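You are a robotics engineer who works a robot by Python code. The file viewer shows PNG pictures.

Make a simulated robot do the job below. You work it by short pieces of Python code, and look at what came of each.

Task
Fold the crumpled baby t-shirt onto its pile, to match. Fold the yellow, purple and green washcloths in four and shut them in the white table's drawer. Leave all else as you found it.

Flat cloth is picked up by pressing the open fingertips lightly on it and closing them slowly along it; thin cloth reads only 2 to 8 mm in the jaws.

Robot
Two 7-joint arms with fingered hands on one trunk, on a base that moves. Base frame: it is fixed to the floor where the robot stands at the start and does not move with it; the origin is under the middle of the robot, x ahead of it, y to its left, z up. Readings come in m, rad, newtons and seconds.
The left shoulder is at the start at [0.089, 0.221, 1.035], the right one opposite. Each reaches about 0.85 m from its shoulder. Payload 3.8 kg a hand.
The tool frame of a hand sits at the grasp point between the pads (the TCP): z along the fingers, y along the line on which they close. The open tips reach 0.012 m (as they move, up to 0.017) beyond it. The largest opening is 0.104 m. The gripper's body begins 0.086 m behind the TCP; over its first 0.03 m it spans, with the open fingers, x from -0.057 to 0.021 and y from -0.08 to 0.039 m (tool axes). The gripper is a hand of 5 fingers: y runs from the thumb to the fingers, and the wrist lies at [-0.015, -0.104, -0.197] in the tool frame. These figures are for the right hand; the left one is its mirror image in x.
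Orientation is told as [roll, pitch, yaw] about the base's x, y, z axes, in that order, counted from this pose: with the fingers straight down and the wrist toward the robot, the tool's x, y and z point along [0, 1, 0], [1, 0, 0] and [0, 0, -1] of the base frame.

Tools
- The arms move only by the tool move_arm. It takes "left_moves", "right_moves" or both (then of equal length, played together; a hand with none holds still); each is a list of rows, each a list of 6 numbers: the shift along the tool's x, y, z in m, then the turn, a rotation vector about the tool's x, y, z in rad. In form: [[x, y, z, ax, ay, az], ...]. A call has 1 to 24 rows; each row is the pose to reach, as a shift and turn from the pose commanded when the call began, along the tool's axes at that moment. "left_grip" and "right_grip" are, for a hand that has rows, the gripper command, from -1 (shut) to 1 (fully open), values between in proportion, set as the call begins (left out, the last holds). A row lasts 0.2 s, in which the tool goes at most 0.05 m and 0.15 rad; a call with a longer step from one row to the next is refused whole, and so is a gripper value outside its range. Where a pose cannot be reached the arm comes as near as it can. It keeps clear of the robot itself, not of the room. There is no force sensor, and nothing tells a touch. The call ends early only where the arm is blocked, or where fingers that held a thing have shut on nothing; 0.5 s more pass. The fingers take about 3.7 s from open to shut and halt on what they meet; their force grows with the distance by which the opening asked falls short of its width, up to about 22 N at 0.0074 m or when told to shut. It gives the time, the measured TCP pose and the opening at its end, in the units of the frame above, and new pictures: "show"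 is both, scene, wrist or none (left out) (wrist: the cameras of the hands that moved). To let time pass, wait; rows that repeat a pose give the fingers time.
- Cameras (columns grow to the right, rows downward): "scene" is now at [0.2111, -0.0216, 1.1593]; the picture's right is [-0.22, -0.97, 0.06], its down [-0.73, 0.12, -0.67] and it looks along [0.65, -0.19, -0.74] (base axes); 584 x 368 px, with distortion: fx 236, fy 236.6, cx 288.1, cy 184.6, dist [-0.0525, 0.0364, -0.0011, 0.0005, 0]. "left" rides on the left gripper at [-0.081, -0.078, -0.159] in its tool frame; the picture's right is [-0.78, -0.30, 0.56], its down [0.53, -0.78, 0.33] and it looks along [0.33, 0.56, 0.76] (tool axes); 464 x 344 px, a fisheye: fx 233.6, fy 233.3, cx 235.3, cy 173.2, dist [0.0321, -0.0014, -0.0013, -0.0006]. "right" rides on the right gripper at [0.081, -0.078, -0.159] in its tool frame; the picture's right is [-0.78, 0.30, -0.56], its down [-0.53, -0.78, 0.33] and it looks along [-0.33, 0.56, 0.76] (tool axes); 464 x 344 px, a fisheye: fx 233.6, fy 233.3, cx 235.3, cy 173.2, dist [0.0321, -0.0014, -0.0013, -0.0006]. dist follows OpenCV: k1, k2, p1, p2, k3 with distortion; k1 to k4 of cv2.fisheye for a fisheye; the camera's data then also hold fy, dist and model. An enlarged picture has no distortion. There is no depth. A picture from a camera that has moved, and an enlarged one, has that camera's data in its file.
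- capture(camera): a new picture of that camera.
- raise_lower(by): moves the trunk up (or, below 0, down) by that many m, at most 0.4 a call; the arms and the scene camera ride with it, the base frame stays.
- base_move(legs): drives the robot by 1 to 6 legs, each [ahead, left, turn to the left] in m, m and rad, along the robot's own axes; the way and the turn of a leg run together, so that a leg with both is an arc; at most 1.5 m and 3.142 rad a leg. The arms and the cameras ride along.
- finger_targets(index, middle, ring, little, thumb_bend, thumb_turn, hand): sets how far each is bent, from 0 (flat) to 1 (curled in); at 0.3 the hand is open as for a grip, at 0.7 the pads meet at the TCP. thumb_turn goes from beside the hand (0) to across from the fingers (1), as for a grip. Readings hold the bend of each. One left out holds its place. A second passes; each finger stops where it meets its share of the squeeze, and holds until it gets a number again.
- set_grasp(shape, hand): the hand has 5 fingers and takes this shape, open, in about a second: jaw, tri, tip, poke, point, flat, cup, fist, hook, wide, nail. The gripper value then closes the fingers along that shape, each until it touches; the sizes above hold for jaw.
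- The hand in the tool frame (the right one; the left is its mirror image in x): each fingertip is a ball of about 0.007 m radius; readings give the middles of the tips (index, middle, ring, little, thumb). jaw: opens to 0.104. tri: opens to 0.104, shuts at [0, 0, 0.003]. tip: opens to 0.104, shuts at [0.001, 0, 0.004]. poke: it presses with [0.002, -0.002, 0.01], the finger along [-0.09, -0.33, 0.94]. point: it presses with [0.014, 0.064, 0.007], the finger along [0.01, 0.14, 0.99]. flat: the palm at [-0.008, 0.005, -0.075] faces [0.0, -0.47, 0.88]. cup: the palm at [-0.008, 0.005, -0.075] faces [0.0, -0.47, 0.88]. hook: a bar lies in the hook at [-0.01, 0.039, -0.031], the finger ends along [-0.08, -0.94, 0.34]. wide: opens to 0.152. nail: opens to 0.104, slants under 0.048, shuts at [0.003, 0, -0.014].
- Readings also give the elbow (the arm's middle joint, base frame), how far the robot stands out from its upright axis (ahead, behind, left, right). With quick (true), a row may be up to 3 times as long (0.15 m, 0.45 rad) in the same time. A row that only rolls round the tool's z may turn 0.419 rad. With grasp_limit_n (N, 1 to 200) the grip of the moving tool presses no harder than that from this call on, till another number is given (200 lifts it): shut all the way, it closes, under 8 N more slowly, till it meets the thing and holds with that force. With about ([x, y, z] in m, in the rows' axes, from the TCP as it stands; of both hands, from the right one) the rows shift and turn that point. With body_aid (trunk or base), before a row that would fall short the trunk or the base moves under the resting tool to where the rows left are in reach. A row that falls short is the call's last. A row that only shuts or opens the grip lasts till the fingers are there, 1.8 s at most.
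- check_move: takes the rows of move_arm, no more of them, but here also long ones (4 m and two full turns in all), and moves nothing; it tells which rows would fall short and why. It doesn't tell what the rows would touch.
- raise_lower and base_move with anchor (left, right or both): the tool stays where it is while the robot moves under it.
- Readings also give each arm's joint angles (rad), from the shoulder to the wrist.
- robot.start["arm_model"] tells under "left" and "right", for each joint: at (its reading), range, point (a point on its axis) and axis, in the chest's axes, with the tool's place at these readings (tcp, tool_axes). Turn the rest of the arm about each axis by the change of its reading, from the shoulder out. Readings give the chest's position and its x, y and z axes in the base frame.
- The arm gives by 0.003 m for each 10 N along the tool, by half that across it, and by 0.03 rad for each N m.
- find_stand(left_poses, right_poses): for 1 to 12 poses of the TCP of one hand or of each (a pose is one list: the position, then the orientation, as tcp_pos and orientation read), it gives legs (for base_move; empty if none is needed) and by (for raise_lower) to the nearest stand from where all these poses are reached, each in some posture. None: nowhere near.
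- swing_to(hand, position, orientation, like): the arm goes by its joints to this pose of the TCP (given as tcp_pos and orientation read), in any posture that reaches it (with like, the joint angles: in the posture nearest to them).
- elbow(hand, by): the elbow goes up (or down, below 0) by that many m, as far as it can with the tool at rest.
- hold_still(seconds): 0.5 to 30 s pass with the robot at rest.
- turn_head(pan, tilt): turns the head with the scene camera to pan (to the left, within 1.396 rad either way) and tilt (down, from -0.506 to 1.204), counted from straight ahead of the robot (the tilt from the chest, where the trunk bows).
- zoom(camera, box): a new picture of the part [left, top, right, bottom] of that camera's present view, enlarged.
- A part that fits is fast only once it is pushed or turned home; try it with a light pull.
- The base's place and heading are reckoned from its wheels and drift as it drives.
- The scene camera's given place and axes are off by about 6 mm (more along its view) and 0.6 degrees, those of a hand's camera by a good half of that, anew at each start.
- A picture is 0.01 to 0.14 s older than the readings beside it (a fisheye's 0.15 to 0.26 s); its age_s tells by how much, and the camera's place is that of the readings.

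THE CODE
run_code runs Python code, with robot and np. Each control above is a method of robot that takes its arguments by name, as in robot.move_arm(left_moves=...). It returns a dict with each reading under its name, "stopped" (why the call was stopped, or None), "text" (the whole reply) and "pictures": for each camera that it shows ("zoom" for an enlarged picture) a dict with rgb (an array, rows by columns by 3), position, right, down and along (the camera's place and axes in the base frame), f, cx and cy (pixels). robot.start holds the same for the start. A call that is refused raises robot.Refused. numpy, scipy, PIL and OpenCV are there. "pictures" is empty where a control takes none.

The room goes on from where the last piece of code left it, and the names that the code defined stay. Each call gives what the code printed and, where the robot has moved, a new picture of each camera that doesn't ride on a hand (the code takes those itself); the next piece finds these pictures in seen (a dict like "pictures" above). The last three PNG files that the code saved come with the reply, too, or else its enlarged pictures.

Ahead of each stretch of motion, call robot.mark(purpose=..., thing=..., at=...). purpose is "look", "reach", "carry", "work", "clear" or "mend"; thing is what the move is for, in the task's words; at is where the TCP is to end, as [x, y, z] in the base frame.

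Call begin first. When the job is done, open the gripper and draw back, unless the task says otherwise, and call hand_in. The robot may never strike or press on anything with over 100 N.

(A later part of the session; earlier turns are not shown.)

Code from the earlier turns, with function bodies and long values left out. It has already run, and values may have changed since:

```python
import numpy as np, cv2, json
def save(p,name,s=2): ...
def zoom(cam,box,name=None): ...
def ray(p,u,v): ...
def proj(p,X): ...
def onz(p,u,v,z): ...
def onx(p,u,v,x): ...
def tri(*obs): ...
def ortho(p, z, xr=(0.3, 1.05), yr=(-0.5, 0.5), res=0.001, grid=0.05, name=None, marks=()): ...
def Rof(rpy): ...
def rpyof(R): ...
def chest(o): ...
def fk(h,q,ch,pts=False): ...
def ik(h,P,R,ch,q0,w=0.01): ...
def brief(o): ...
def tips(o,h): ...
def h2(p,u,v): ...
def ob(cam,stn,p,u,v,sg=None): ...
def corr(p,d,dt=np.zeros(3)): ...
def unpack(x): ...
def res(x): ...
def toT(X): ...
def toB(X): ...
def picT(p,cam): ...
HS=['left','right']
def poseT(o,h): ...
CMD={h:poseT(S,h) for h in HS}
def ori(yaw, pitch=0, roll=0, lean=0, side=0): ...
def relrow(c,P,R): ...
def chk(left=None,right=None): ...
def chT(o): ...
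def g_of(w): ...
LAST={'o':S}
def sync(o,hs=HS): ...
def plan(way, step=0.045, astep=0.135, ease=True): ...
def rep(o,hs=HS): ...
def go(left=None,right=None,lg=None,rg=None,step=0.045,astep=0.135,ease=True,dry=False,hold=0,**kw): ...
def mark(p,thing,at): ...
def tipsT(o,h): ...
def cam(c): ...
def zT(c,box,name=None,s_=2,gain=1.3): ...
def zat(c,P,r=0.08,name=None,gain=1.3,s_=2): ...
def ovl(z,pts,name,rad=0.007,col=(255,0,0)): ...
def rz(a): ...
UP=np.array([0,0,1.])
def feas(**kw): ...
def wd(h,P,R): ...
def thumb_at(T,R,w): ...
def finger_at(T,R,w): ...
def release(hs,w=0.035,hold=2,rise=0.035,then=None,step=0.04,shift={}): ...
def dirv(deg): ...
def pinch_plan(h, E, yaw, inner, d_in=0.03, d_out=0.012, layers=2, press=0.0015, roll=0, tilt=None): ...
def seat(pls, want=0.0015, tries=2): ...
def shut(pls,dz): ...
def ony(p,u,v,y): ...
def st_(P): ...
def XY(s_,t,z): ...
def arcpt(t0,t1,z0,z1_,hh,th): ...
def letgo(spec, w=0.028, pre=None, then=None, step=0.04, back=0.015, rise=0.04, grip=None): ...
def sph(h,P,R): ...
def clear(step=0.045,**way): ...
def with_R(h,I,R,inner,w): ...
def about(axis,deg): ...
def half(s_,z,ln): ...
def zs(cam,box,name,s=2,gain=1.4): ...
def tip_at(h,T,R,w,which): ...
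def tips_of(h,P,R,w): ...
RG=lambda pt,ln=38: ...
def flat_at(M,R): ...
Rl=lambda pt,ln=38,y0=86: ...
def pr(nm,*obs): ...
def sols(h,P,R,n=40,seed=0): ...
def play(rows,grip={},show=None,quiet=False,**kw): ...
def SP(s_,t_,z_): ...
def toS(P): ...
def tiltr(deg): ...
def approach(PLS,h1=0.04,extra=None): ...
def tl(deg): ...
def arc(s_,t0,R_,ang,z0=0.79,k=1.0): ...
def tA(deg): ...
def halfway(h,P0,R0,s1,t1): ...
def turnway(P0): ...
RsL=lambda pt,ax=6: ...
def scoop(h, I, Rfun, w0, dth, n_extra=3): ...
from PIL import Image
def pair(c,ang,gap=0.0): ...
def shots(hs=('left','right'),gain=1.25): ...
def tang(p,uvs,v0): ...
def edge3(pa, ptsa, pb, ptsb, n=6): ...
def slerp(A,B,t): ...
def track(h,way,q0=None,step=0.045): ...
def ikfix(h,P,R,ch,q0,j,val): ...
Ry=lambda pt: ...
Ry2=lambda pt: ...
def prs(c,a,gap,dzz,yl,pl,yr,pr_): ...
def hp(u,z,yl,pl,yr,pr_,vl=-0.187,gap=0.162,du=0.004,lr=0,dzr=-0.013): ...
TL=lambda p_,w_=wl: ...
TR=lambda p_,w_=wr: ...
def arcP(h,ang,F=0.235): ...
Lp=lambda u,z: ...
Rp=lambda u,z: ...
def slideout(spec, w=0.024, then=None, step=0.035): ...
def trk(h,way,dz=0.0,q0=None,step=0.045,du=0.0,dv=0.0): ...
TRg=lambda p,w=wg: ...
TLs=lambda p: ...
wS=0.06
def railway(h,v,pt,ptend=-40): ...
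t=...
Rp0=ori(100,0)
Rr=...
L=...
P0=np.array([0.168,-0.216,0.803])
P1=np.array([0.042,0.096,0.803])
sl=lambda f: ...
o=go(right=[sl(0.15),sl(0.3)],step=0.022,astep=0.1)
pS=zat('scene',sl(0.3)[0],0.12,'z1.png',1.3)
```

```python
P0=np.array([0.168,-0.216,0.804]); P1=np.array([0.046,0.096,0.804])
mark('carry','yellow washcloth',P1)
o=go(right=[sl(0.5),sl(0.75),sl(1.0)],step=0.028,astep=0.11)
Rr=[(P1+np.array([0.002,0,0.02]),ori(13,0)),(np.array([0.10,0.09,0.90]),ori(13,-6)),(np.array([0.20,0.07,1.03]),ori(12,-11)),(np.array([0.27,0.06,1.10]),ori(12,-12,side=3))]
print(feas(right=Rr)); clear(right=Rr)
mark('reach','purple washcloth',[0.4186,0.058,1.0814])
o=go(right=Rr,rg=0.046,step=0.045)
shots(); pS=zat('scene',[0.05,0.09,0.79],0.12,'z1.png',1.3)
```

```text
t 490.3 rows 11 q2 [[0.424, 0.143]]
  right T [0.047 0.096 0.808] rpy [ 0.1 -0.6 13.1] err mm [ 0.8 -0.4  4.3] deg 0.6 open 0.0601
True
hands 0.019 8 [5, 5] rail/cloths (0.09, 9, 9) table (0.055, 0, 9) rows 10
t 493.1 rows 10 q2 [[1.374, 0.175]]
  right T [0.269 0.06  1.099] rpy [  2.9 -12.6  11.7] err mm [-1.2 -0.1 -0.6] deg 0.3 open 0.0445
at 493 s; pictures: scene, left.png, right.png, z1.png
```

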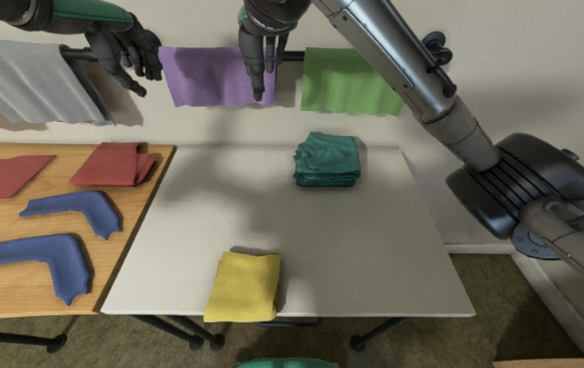

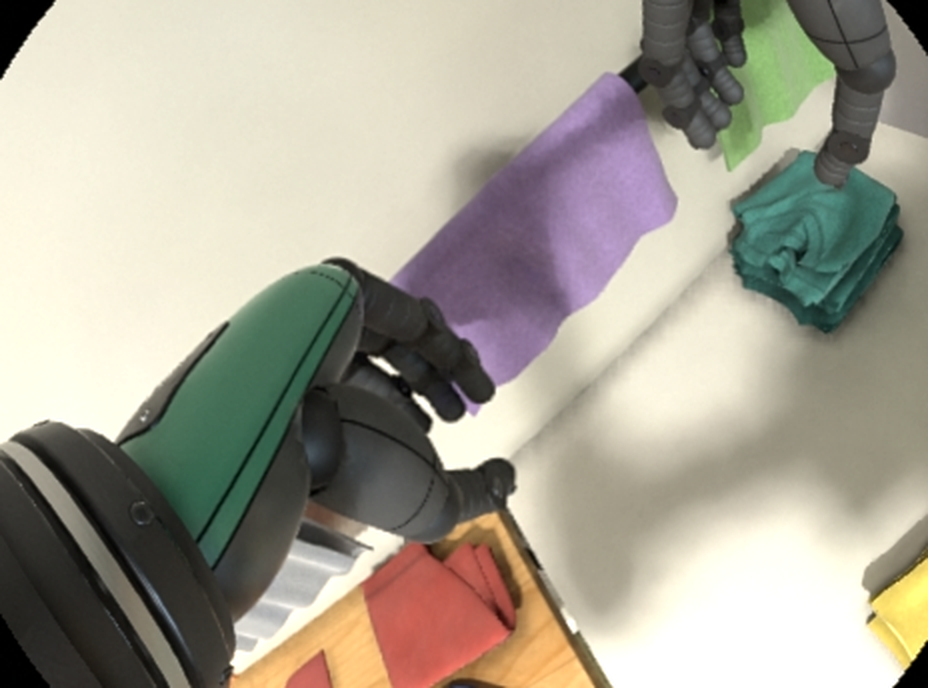

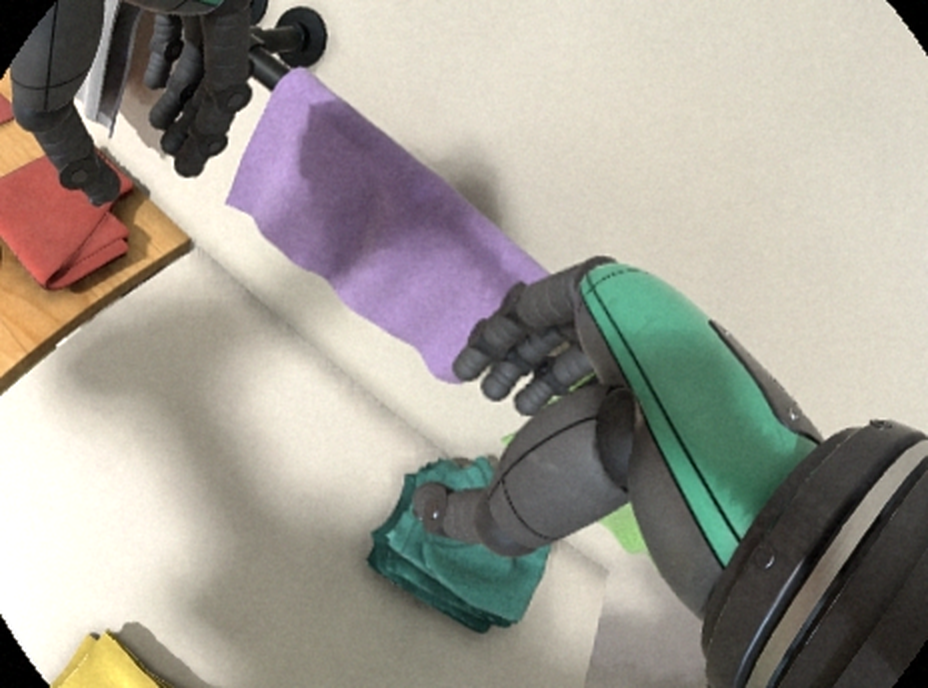

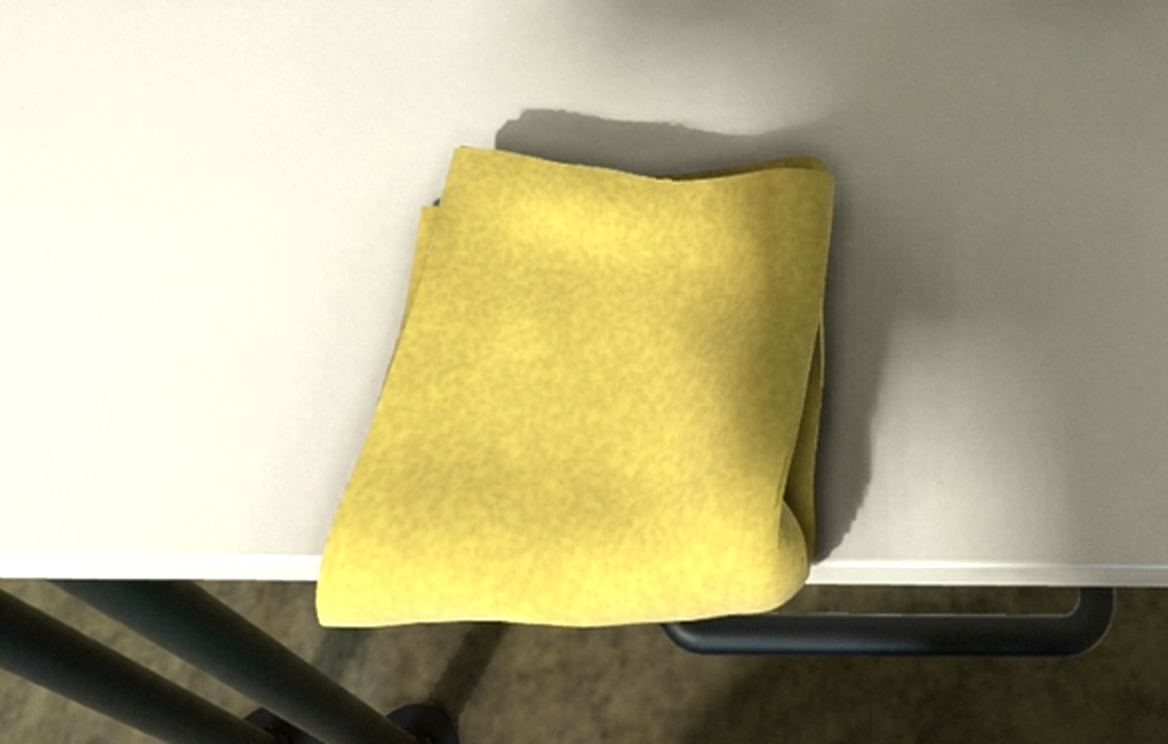

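```python
pL=zat('left',[0.41,0.03,1.04],0.09,'z3.png',1.1); pR=zat('right',[0.41,0.27,1.04],0.09,'z2.png',1.1)
for nm,p in (('L',pL),('R',pR)):
    im=p['rgb'].copy(); v0=0.028 if nm=='L' else 0.27
    for a in np.radians(np.arange(0,360,15)):
        for dv,r_,c in ((0,0.0165,(255,0,0)),((-0.02 if nm=='L' else 0.015),0.0105,(0,255,255))):
            uv=proj(p,[0.4186+r_*np.cos(a),v0+dv,1.0814+r_*np.sin(a)])[0]; cv2.circle(im,(int(uv[0]),int(uv[1])),2,c,-1)
    Image.fromarray(im).save('z3.png' if nm=='L' else 'z2.png')
pS=zat('scene',[0.41,0.14,1.04],0.11,'z1.png',1.1)
```

```text
at 493 s; pictures: z3.png, z2.png, z1.png
```

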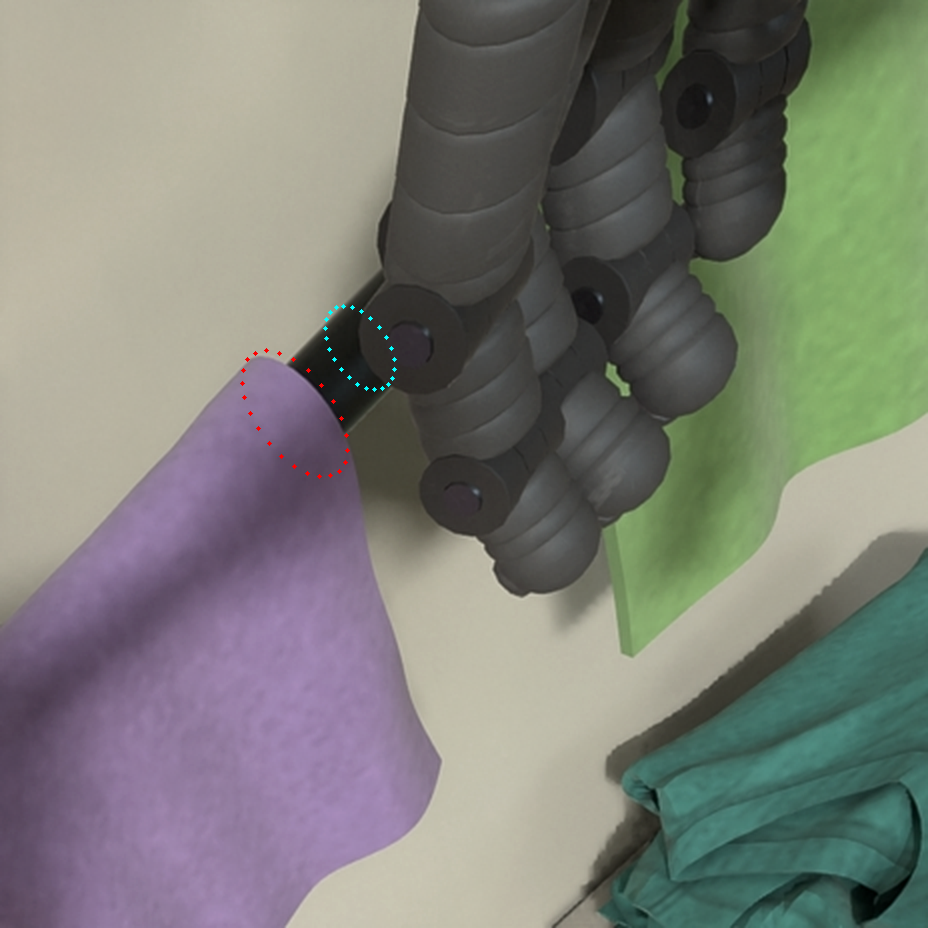

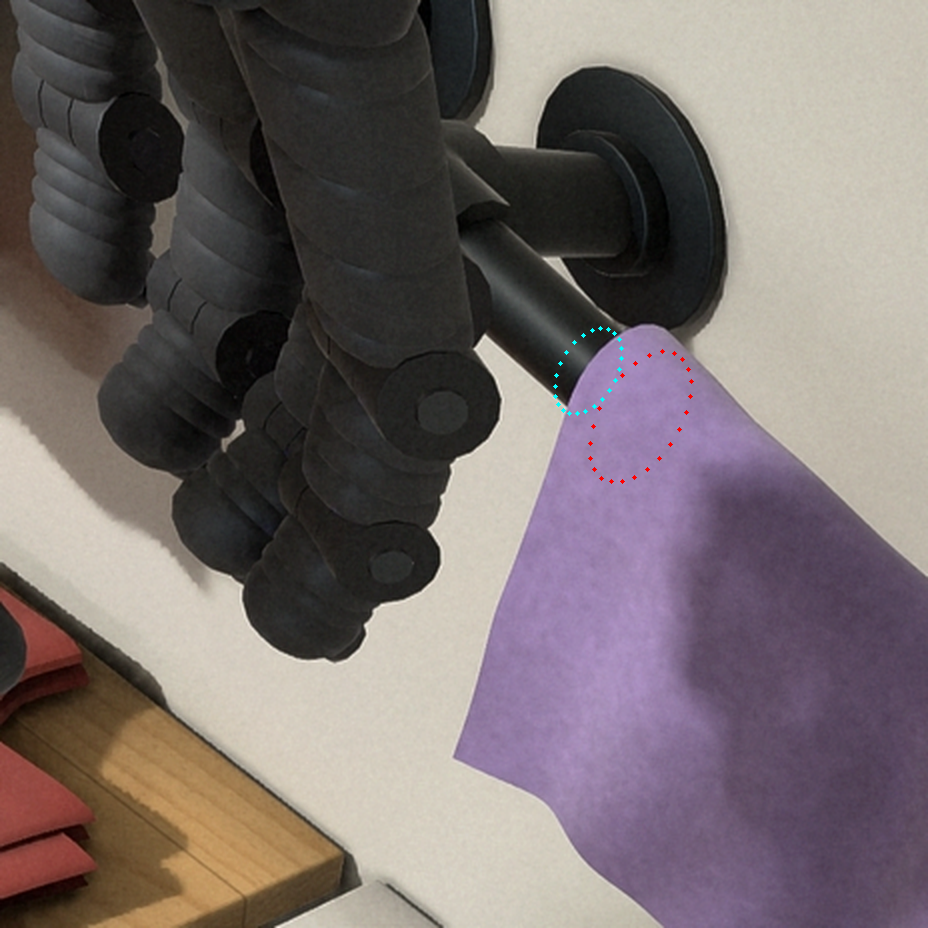

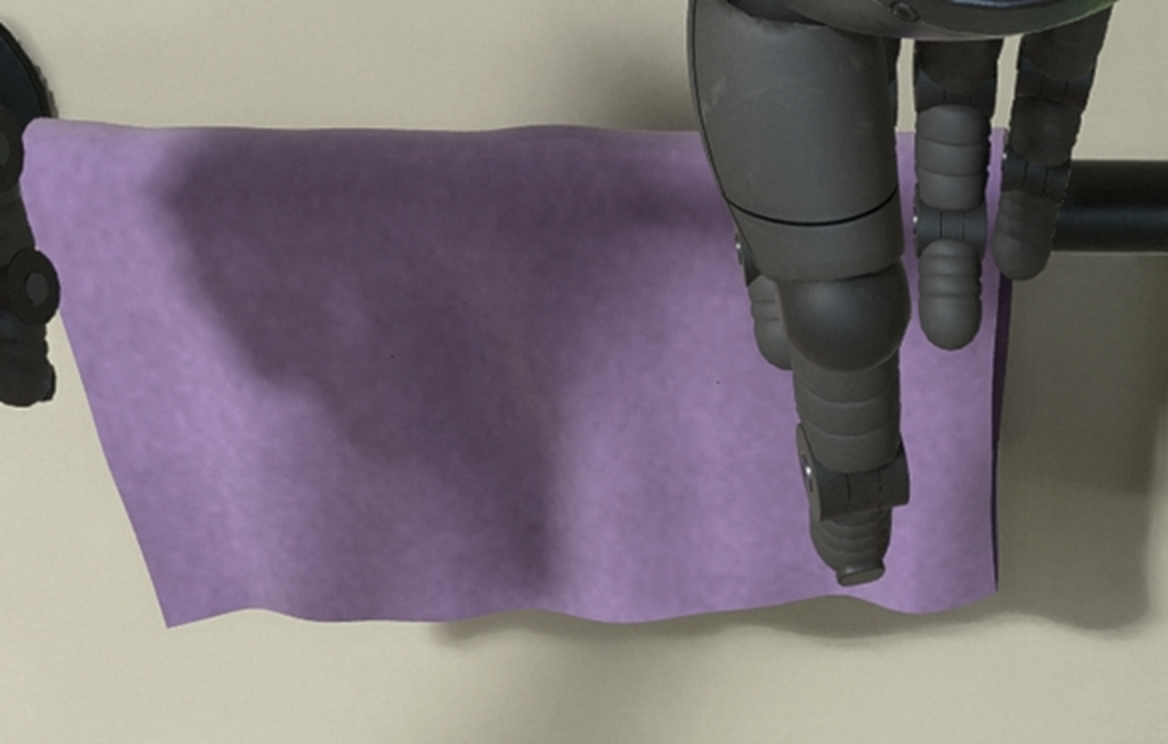

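```python
RC=np.array([0.4186,0,1.0814])
RpR=ori(9,-5,side=6); RpL=ori(-9,-10,side=-6)
def railpose(v,R,d,dz=0.0): return (RC+np.array([0,v,dz])-R[:,2]*d,R)
L=[(np.array([0.345,0.25,1.145]),RpL),railpose(0.245,RpL,0.045,0.003),railpose(0.245,RpL,0.003,0.003)]
Rr=[(np.array([0.345,0.056,1.145]),RpR),railpose(0.062,RpR,0.045,0.001),railpose(0.062,RpR,0.003,0.001)]
ok=feas(left=L,right=Rr); clear(left=L,right=Rr); print(ok,trk('left',L)[-1],trk('right',Rr)[-1])
r=plan({'left':L,'right':Rr},0.03)
for P,R in r['left']: print(tips_of('left',P,R,0.046)[[0,2]].ravel().round(3))
```

```text
hands 0.027 0 [5, 5] rail/cloths (-0.018, 5, 8) table (0.316, 5, 9) rows 6
True [ 1.543  0.819 -0.994  1.385  1.167 -1.172  0.376  0.     0.   ] [ 1.562 -0.042 -0.832  0.976  0.609 -1.396  0.625  0.     0.   ]
[0.308 0.225 1.114 0.252 0.245 1.101]
[0.331 0.232 1.132 0.273 0.25  1.12 ]
[0.357 0.238 1.145 0.299 0.253 1.134]
[0.386 0.24  1.147 0.327 0.254 1.136]
[0.413 0.24  1.143 0.354 0.254 1.132]
[0.439 0.24  1.132 0.38  0.255 1.121]
[0.447 0.237 1.104 0.388 0.251 1.093]
[0.447 0.235 1.09  0.389 0.249 1.079]
at 493 s; pictures: scene
```

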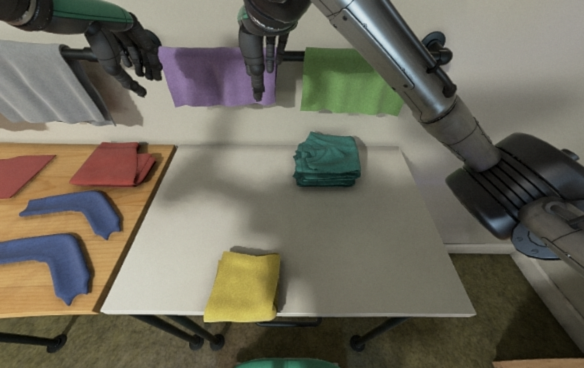

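```python
mark('reach','purple washcloth',L[-1][0])
o=go(left=L,right=Rr,lg=0.046,step=0.028)
print(tipsT(o,'left').round(3)); print(tipsT(o,'right').round(3))
pL=zat('left',[0.42,0.245,1.08],0.06,'z3.png',1.2); pR=zat('right',[0.42,0.06,1.08],0.06,'z2.png',1.2); pS=zat('scene',[0.41,0.15,1.06],0.11,'z1.png',1.1)
```

```text
t 495.4 rows 9 q2 [[1.517, 0.81], [1.625, 0.01]]
  left T [0.419 0.246 1.083] rpy [ -6.3 -10.6  -8.1] err mm [ 1.   1.  -4.1] deg 0.5 open 0.0437
  right T [0.418 0.062 1.085] rpy [ 5.9 -5.9  8.4] err mm [-0.8  0.2 -0.4] deg 0.1 open 0.0447
[[0.448 0.235 1.086]
 [0.452 0.253 1.084]
 [0.454 0.268 1.085]
 [0.456 0.286 1.096]
 [0.389 0.251 1.074]]
[[0.446 0.072 1.085]
 [0.449 0.056 1.083]
 [0.451 0.039 1.083]
 [0.455 0.025 1.095]
 [0.388 0.058 1.079]]
at 495 s; pictures: scene, z3.png, z2.png, z1.png
```

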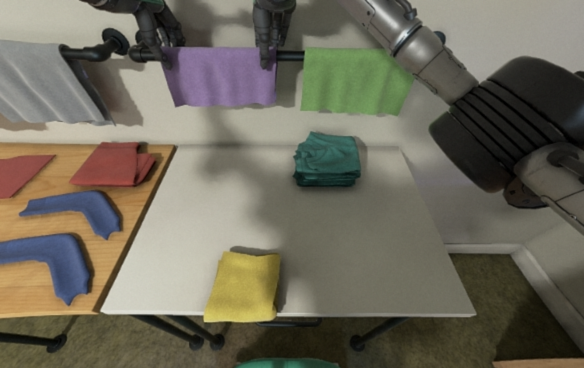

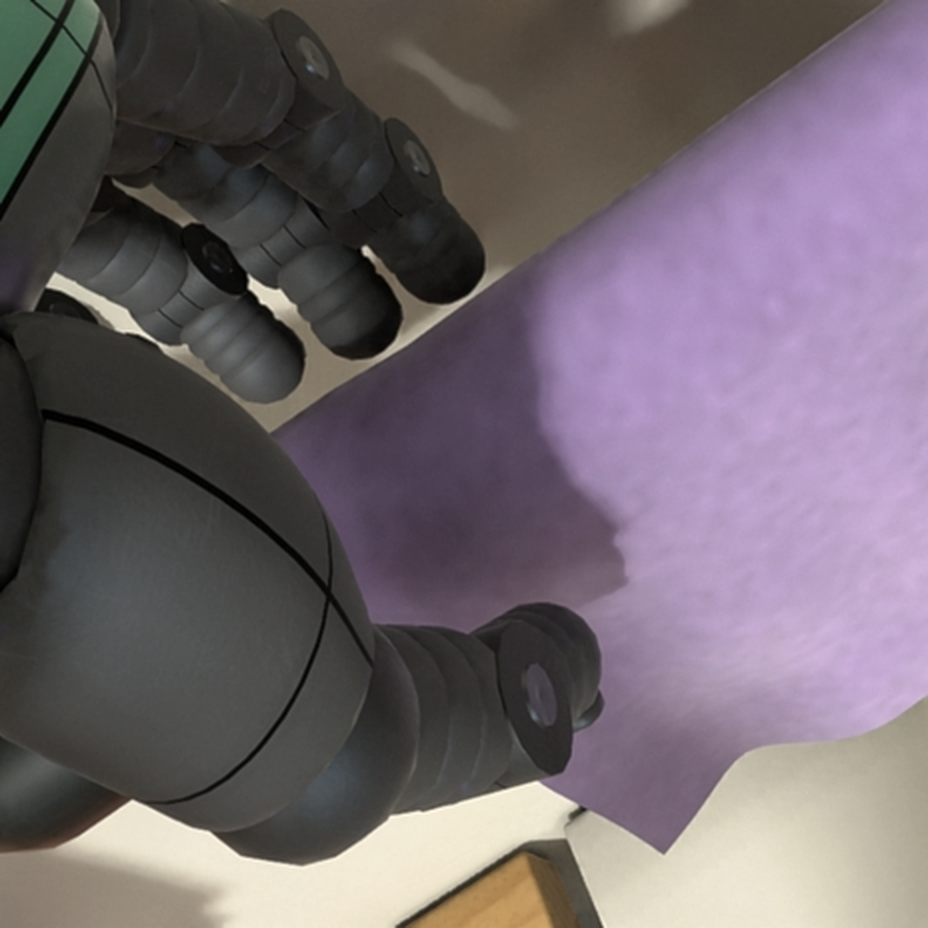

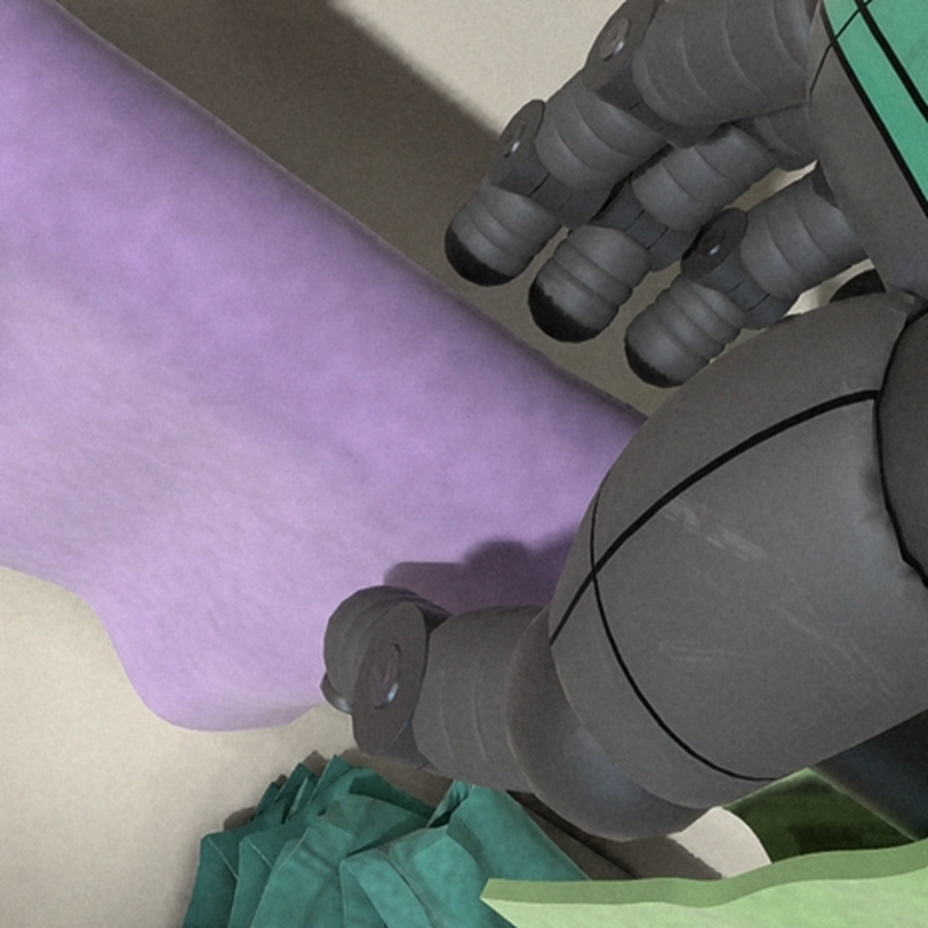

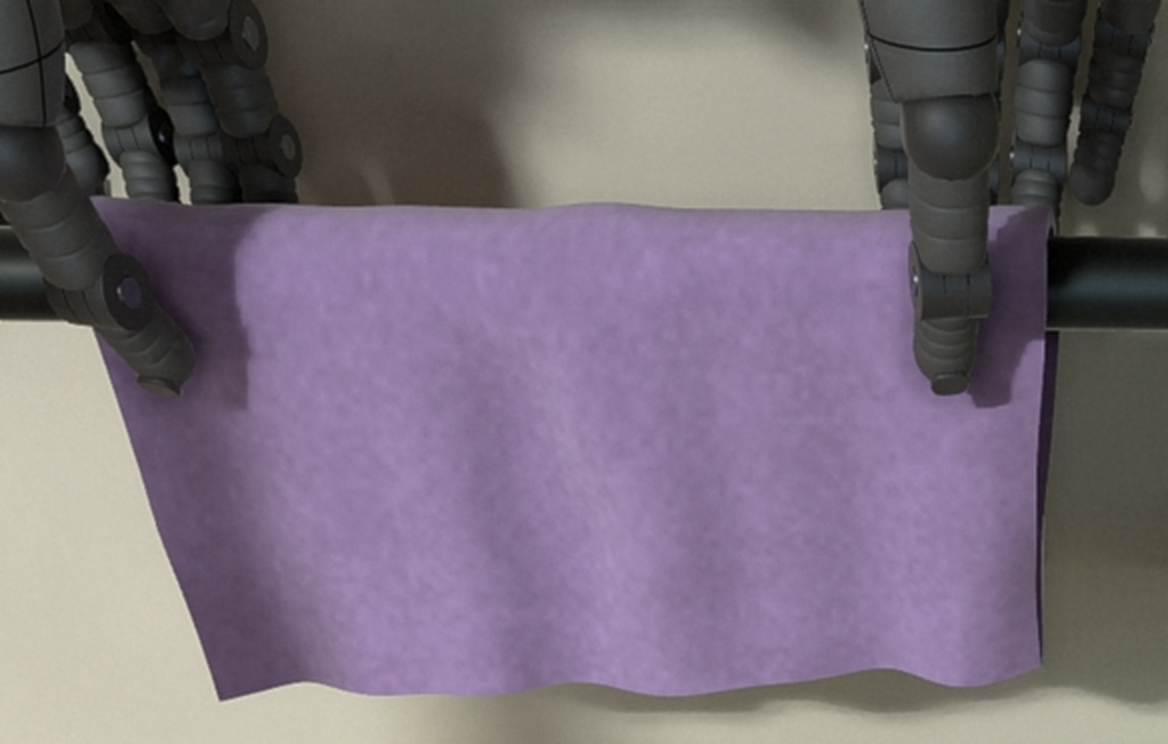

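```python
def railpinch(extra=0.03):
    ds=[-0.001,-0.002,-0.002,-0.002,0.001,0.005,0.009,0.012,0.015,0.018,0.021,0.025,extra]
    rows={h:[(CMD[h][0]-CMD[h][1][:,2]*d,CMD[h][1]) for d in ds] for h in HS}
    o=play(rows,{h:0.0 for h in HS},grasp_limit_n=8)
    for h in HS:
        T_=tipsT(o,h); print(h,T_[[0,1,2,4]].round(3).ravel(),np.linalg.norm(T_[0]-T_[4]).round(4),np.linalg.norm(T_[1]-T_[4]).round(4),o[h+'_bend'])
    return o
mark('reach','purple washcloth',CMD['left'][0]+UP*0.03)
try: o=railpinch()
except RuntimeError as e: print(e)
pL=zat('left',[0.42,0.245,1.10],0.06,'z3.png',1.2); pR=zat('right',[0.42,0.06,1.10],0.06,'z2.png',1.2); pS=zat('scene',[0.41,0.15,1.08],0.11,'z1.png',1.1)
```

```text
t 498.5 rows 13 q2 [[1.588, 0.813], [1.689, 0.005]]
  left T [0.414 0.251 1.113] rpy [ -6.3 -10.6  -8.1] err mm [ 0.9  1.3 -3.8] deg 0.5 open 0.0106
  right T [0.415 0.059 1.115] rpy [ 5.8 -5.9  8.4] err mm [-1.1  0.5 -0.1] deg 0.2 open 0.0073
left [0.425 0.243 1.113 0.426 0.259 1.111 0.425 0.277 1.112 0.407 0.25  1.111] 0.0195 0.0212 [0.68, 0.68, 0.7, 0.7, 0.67, 1.0]
right [0.421 0.066 1.114 0.423 0.05  1.11  0.426 0.032 1.113 0.404 0.058 1.113] 0.0194 0.0215 [0.7, 0.7, 0.7, 0.71, 0.65, 1.0]
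at 500 s; pictures: scene, z3.png, z2.png, z1.png
```

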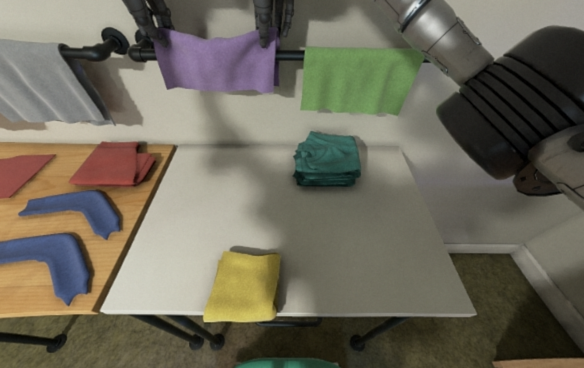

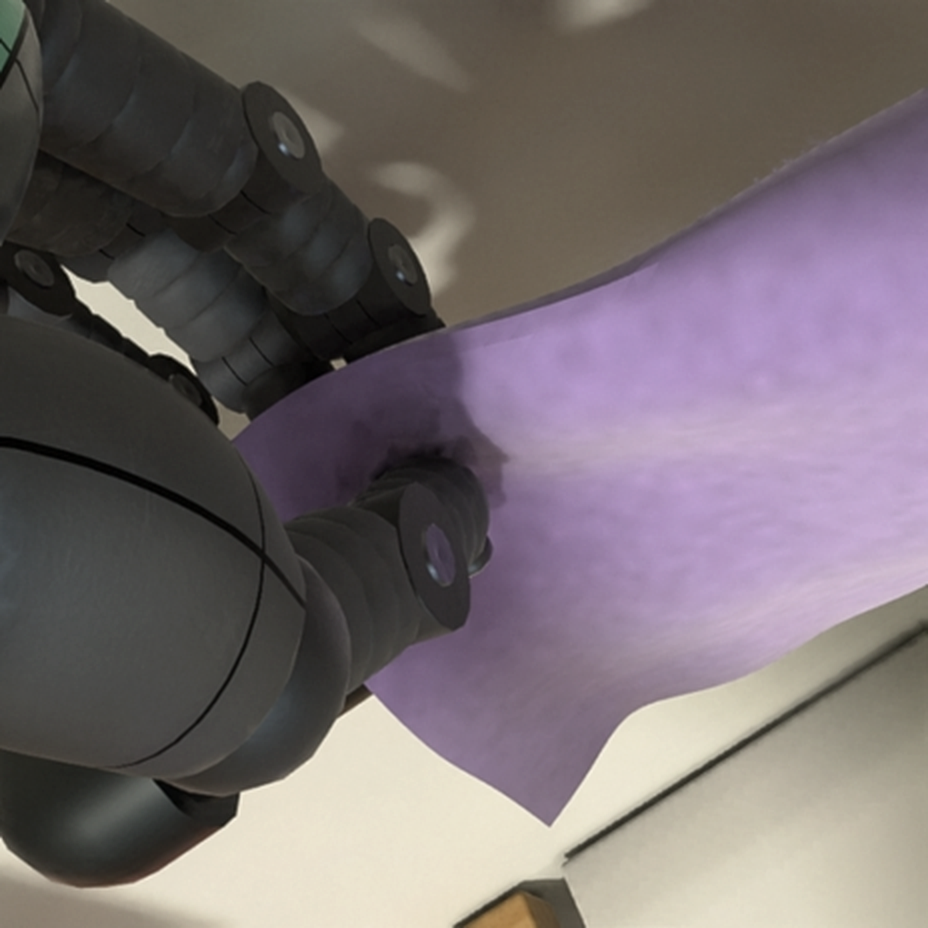

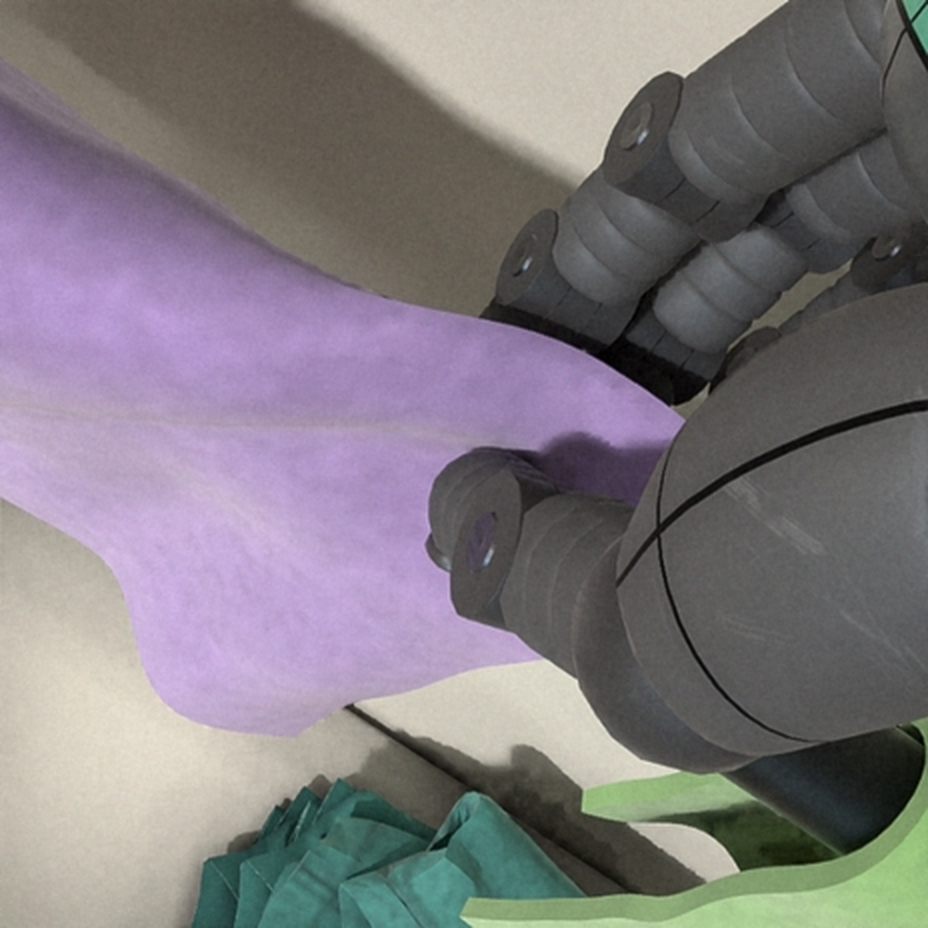

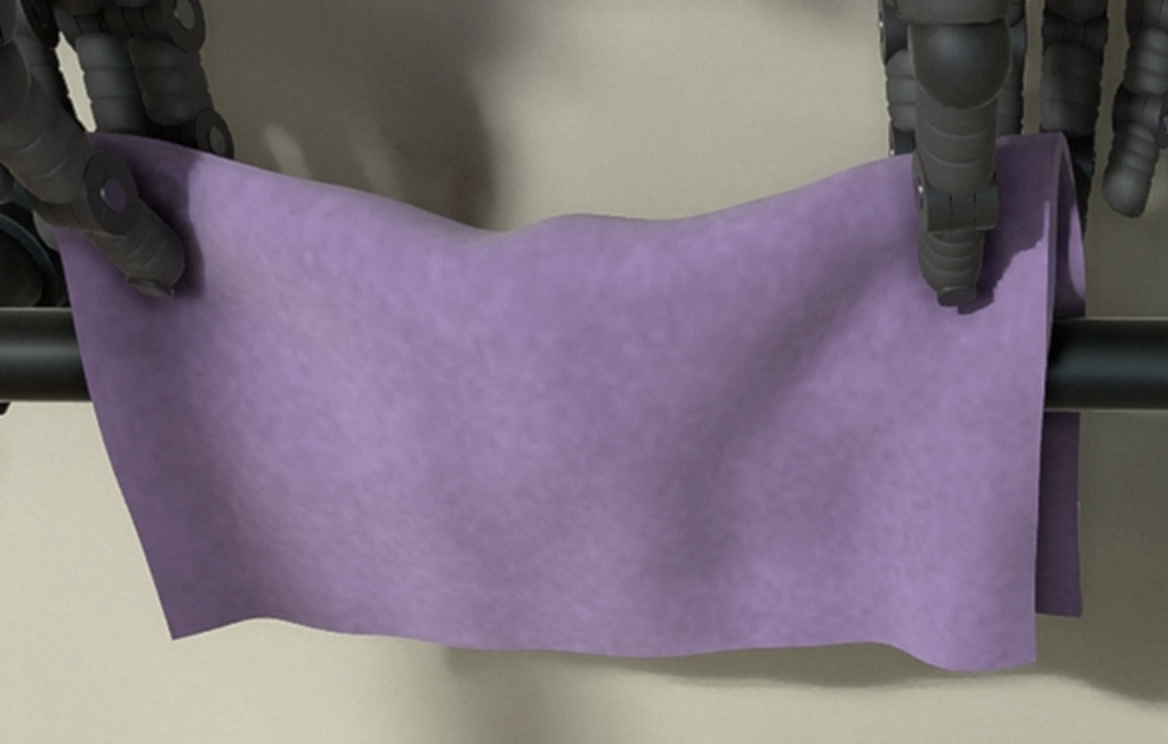

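```python
def two(u,vc,z,pt,half=0.099,yaw=9,side=6,dzl=0.003,ptl=None):
    return (np.array([u,vc+half,z+dzl]),ori(-yaw,pt if ptl is None else ptl,side=-side)),(np.array([u,vc-half,z]),ori(yaw,pt,side=side))
W=[two(0.408,0.154,1.165,-10,ptl=-13),two(0.39,0.154,1.21,-19),two(0.335,0.135,1.21,-22),two(0.29,-0.04,1.10,-15,side=4),two(0.265,-0.21,0.99,-14,side=3),two(0.255,-0.267,0.925,-14,yaw=11,side=2)]
L=[w[0] for w in W]; Rr=[w[1] for w in W]
ok=feas(left=L,right=Rr); clear(left=L,right=Rr)
for h,w in (('left',L),('right',Rr)):
    t=trk(h,w); print(h,t[:,7].max().round(4),t[:,8].max().round(3),'qmin',t[:,:7].min(0).round(2),'qmax',t[:,:7].max(0).round(2))
print(ok)
```

```text
hands 0.034 12 [5, 5] rail/cloths (0.033, 0, 8) table (0.157, 15, 15) rows 16
left 0.0 0.0 qmin [ 1.44  0.06 -1.48  1.36  0.43 -1.51  0.35] qmax [ 1.68  1.01 -0.87  1.99  1.19 -1.25  1.39]
right 0.0 0.0 qmin [ 0.77  0.02 -0.96  0.99  0.66 -1.61  0.44] qmax [ 1.75  1.63 -0.66  2.14  1.22 -0.5   0.92]
True
at 500 s; pictures: scene
```

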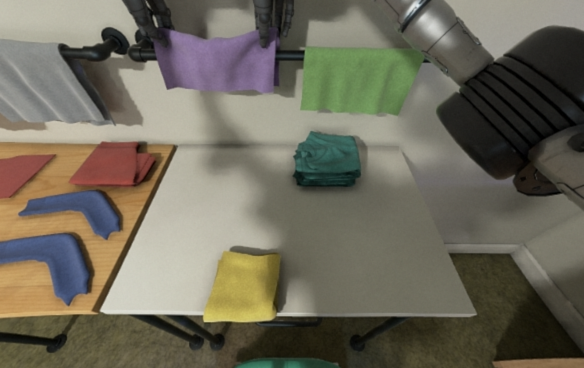

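```python
print(trk('right',Rr)[:,:7].round(2)); print(toT(o['right_elbow']),toT(o['left_elbow']))
W2=[two(0.408,0.154,1.165,-10,ptl=-13),two(0.39,0.154,1.21,-19),two(0.335,0.135,1.21,-22),two(0.29,-0.02,1.07,-20,side=3),two(0.265,-0.19,0.975,-22,side=1,yaw=10),two(0.255,-0.267,0.925,-22,yaw=11,side=0)]
L=[w[0] for w in W2]; Rr=[w[1] for w in W2]
print(trk('right',Rr)[:,:8].round(2)); print(trk('left',L)[:,:8].round(2)); print(feas(left=L,right=Rr)); clear(left=L,right=Rr)
```

```text
[[ 1.71  0.02 -0.96  0.99  0.78 -1.4   0.68]
 [ 1.75  0.06 -0.95  1.09  0.74 -1.42  0.73]
 [ 1.74  0.12 -0.95  1.29  0.68 -1.44  0.83]
 [ 1.68  0.22 -0.94  1.55  0.66 -1.54  0.92]
 [ 1.63  0.34 -0.9   1.71  0.7  -1.6   0.92]
 [ 1.56  0.46 -0.87  1.83  0.74 -1.61  0.91]
 [ 1.48  0.58 -0.84  1.92  0.78 -1.58  0.88]
 [ 1.39  0.7  -0.8   2.    0.82 -1.54  0.85]
 [ 1.3   0.83 -0.76  2.05  0.87 -1.47  0.81]
 [ 1.2   0.97 -0.71  2.1   0.92 -1.37  0.77]
 [ 1.1   1.12 -0.67  2.13  0.98 -1.25  0.73]
 [ 1.    1.28 -0.66  2.14  1.04 -1.09  0.68]
 [ 0.92  1.43 -0.68  2.12  1.1  -0.91  0.64]
 [ 0.86  1.54 -0.74  2.09  1.15 -0.73  0.57]
 [ 0.8   1.61 -0.8   2.05  1.19 -0.57  0.49]
 [ 0.77  1.63 -0.84  2.02  1.22 -0.5   0.44]]
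[ 0.08  -0.199  1.16 ] [0.007 0.415 1.14 ]
[[ 1.71  0.02 -0.96  0.99  0.78 -1.4   0.68  0.  ]
 [ 1.75  0.06 -0.95  1.09  0.74 -1.42  0.73  0.  ]
 [ 1.74  0.12 -0.95  1.29  0.68 -1.44  0.83  0.  ]
 [ 1.68  0.22 -0.94  1.55  0.66 -1.54  0.92  0.  ]
 [ 1.62  0.34 -0.91  1.73  0.68 -1.59  0.94  0.  ]
 [ 1.53  0.46 -0.9   1.87  0.69 -1.58  0.94  0.  ]
 [ 1.44  0.58 -0.89  1.98  0.69 -1.54  0.94  0.  ]
 [ 1.35  0.7  -0.87  2.06  0.69 -1.47  0.93  0.  ]
 [ 1.25  0.84 -0.85  2.13  0.71 -1.39  0.91  0.  ]
 [ 1.16  1.   -0.82  2.19  0.73 -1.26  0.9   0.  ]
 [ 1.07  1.16 -0.8   2.23  0.76 -1.11  0.88  0.  ]
 [ 0.99  1.33 -0.8   2.24  0.79 -0.93  0.87  0.  ]
 [ 0.93  1.48 -0.84  2.22  0.8  -0.74  0.87  0.  ]
 [ 0.88  1.6  -0.89  2.18  0.8  -0.56  0.85  0.  ]
 [ 0.84  1.67 -0.95  2.12  0.82 -0.39  0.81  0.  ]
 [ 0.81  1.69 -0.97  2.08  0.83 -0.32  0.78  0.  ]]
[[ 1.63  0.81 -0.96  1.36  1.19 -1.25  0.35  0.  ]
 [ 1.68  0.82 -0.93  1.38  1.19 -1.28  0.37  0.  ]
 [ 1.68  0.9  -0.9   1.53  1.18 -1.26  0.44  0.  ]
 [ 1.64  1.01 -0.87  1.75  1.17 -1.27  0.57  0.  ]
 [ 1.62  1.01 -0.89  1.89  1.12 -1.3   0.7   0.  ]
 [ 1.58  0.99 -0.93  1.98  1.03 -1.3   0.8   0.  ]
 [ 1.54  0.95 -0.98  2.05  0.94 -1.31  0.9   0.  ]
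 [ 1.5   0.89 -1.04  2.09  0.83 -1.33  0.99  0.  ]
 [ 1.48  0.81 -1.1   2.1   0.73 -1.37  1.07  0.  ]
 [ 1.45  0.71 -1.16  2.1   0.62 -1.4   1.14  0.  ]
 [ 1.44  0.6  -1.23  2.07  0.52 -1.44  1.21  0.  ]
 [ 1.43  0.48 -1.29  2.02  0.43 -1.47  1.26  0.  ]
 [ 1.41  0.35 -1.35  1.94  0.35 -1.49  1.31  0.  ]
 [ 1.39  0.23 -1.41  1.84  0.29 -1.49  1.35  0.  ]
 [ 1.37  0.12 -1.46  1.73  0.24 -1.47  1.38  0.  ]
 [ 1.36  0.06 -1.48  1.66  0.22 -1.46  1.39  0.  ]]
True
hands 0.034 13 [5, 5] rail/cloths (0.033, 0, 8) table (0.15, 15, 15) rows 16
at 500 s; pictures: scene
```

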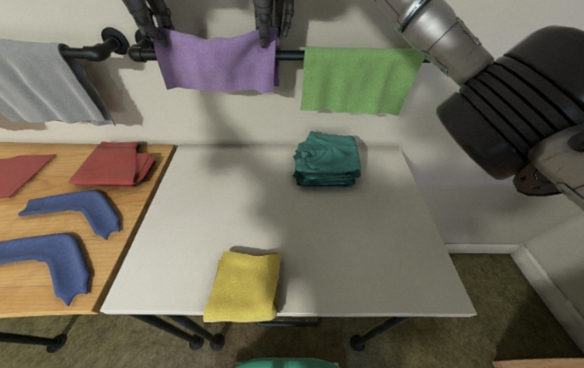

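```python
L=[w[0] for w in W[:4]]; Rr=[w[1] for w in W[:4]]
mark('carry','purple washcloth',W[-1][0][0])
o=go(left=L,right=Rr,step=0.035)
for h in HS:
    T_=tipsT(o,h); print(h,np.linalg.norm(T_[0]-T_[4]).round(4),o[h+'_joint angles'],toT(o[h+'_elbow']))
shots(); pS=zat('scene',[0.29,-0.04,1.04],0.12,'z1.png',1.1)
```

```text
t 502.8 rows 12 q2 [[1.573, 0.709], [1.306, 0.824]]
  left T [0.291 0.06  1.1  ] rpy [ -4.5 -15.5  -7.6] err mm [ 1.1  1.5 -3. ] deg 0.5 open 0.0085
  right T [ 0.29  -0.138  1.1  ] rpy [  4.1 -15.3   7.9] err mm [-0.2  0.7 -0.1] deg 0.3 open 0.006
left 0.0196 [1.573, 0.709, -1.089, 1.991, 0.862, -1.449, 1.038] [0.026 0.39  1.131]
right 0.0194 [1.306, 0.824, -0.763, 2.049, 0.874, -1.48, 0.81] [-0.008 -0.422  1.086]
at 504 s; pictures: scene, left.png, right.png, z1.png
```

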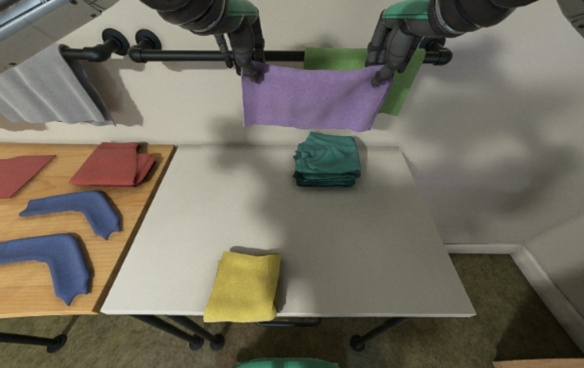

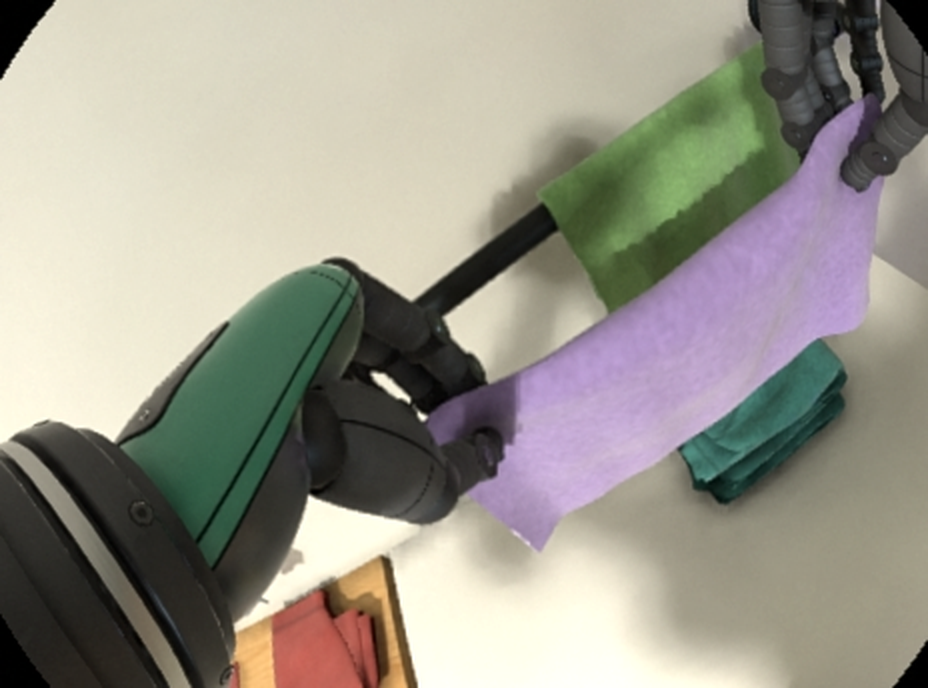

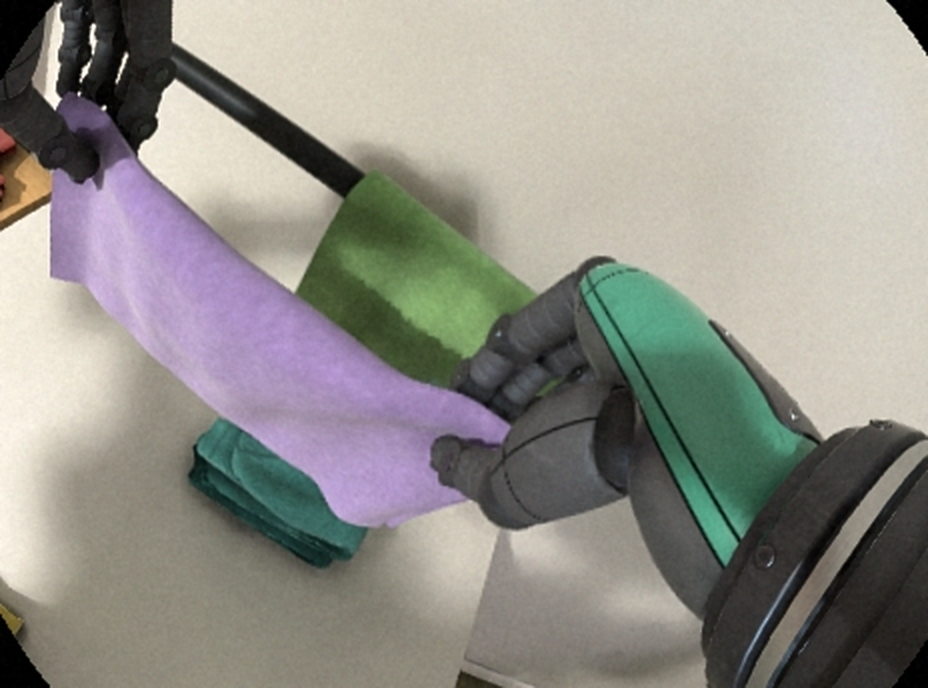

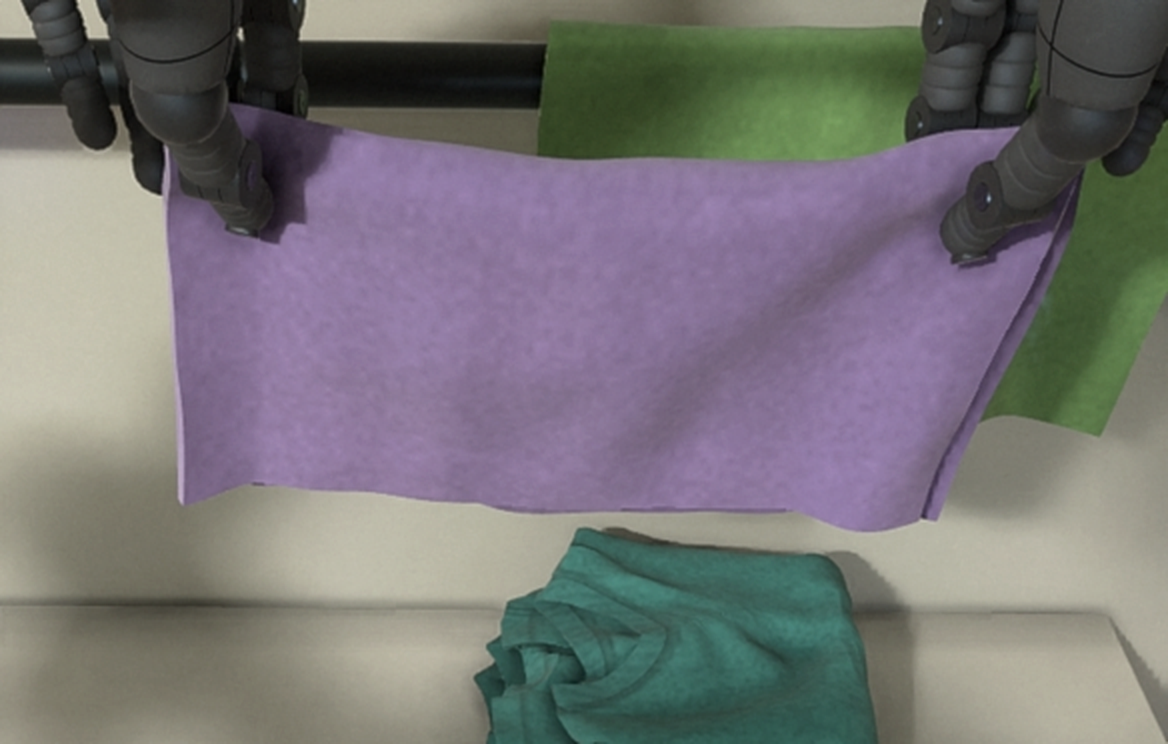

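```python
mark('carry','purple washcloth',W[-1][0][0])
o=robot.elbow(hand='right',by=-0.10); LAST['o']=o; rep(o); print(o['right_joint angles'],toT(o['right_elbow']))
WL=[two(0.265,-0.21,0.99,-16,side=3),two(0.255,-0.267,0.915,-18,yaw=11,side=2),two(0.235,-0.267,0.878,-22,yaw=12,side=1),two(0.195,-0.267,0.845,-28,yaw=12,side=0),two(0.16,-0.267,0.82,-34,yaw=12,side=0),two(0.135,-0.267,0.806,-38,yaw=12,side=0)]
L=[w[0] for w in WL]; Rr=[w[1] for w in WL]
print(feas(left=L,right=Rr)); clear(left=L,right=Rr)
for h,w in (('left',L),('right',Rr)):
    t=trk(h,w); print(h,t[:,7].max().round(4),t[:,8].max().round(3),'qmin',t[:,:7].min(0).round(2),'qmax',t[:,:7].max(0).round(2))
```

```text
left T [0.291 0.061 1.101] rpy [ -4.5 -15.6  -7.7] err mm [ 1.1  1.5 -2.4] deg 0.4 open 0.0085
  right T [ 0.29  -0.138  1.1  ] rpy [  4.6 -15.6   8.1] err mm [ 0.1  0.6 -0.3] deg 0.5 open 0.006
[0.977, 0.363, -0.295, 2.051, 0.501, -1.777, 0.436] [ 0.012 -0.318  0.986]
True
hands 0.035 4 [5, 5] rail/cloths (0.072, 1, 9) table (0.013, 11, 15) rows 12
left 0.0 0.0 qmin [ 1.17 -0.01 -1.97  1.66 -0.32 -1.67  1.07] qmax [ 1.58  0.65 -1.12  1.98  0.83 -1.41  1.84]
right 0.0 0.0 qmin [-0.4   0.04 -0.25  2.04  0.52 -1.76 -1.14] qmax [ 0.93  0.54  0.65  2.15  1.43 -0.82  0.41]
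at 505 s; pictures: scene
```

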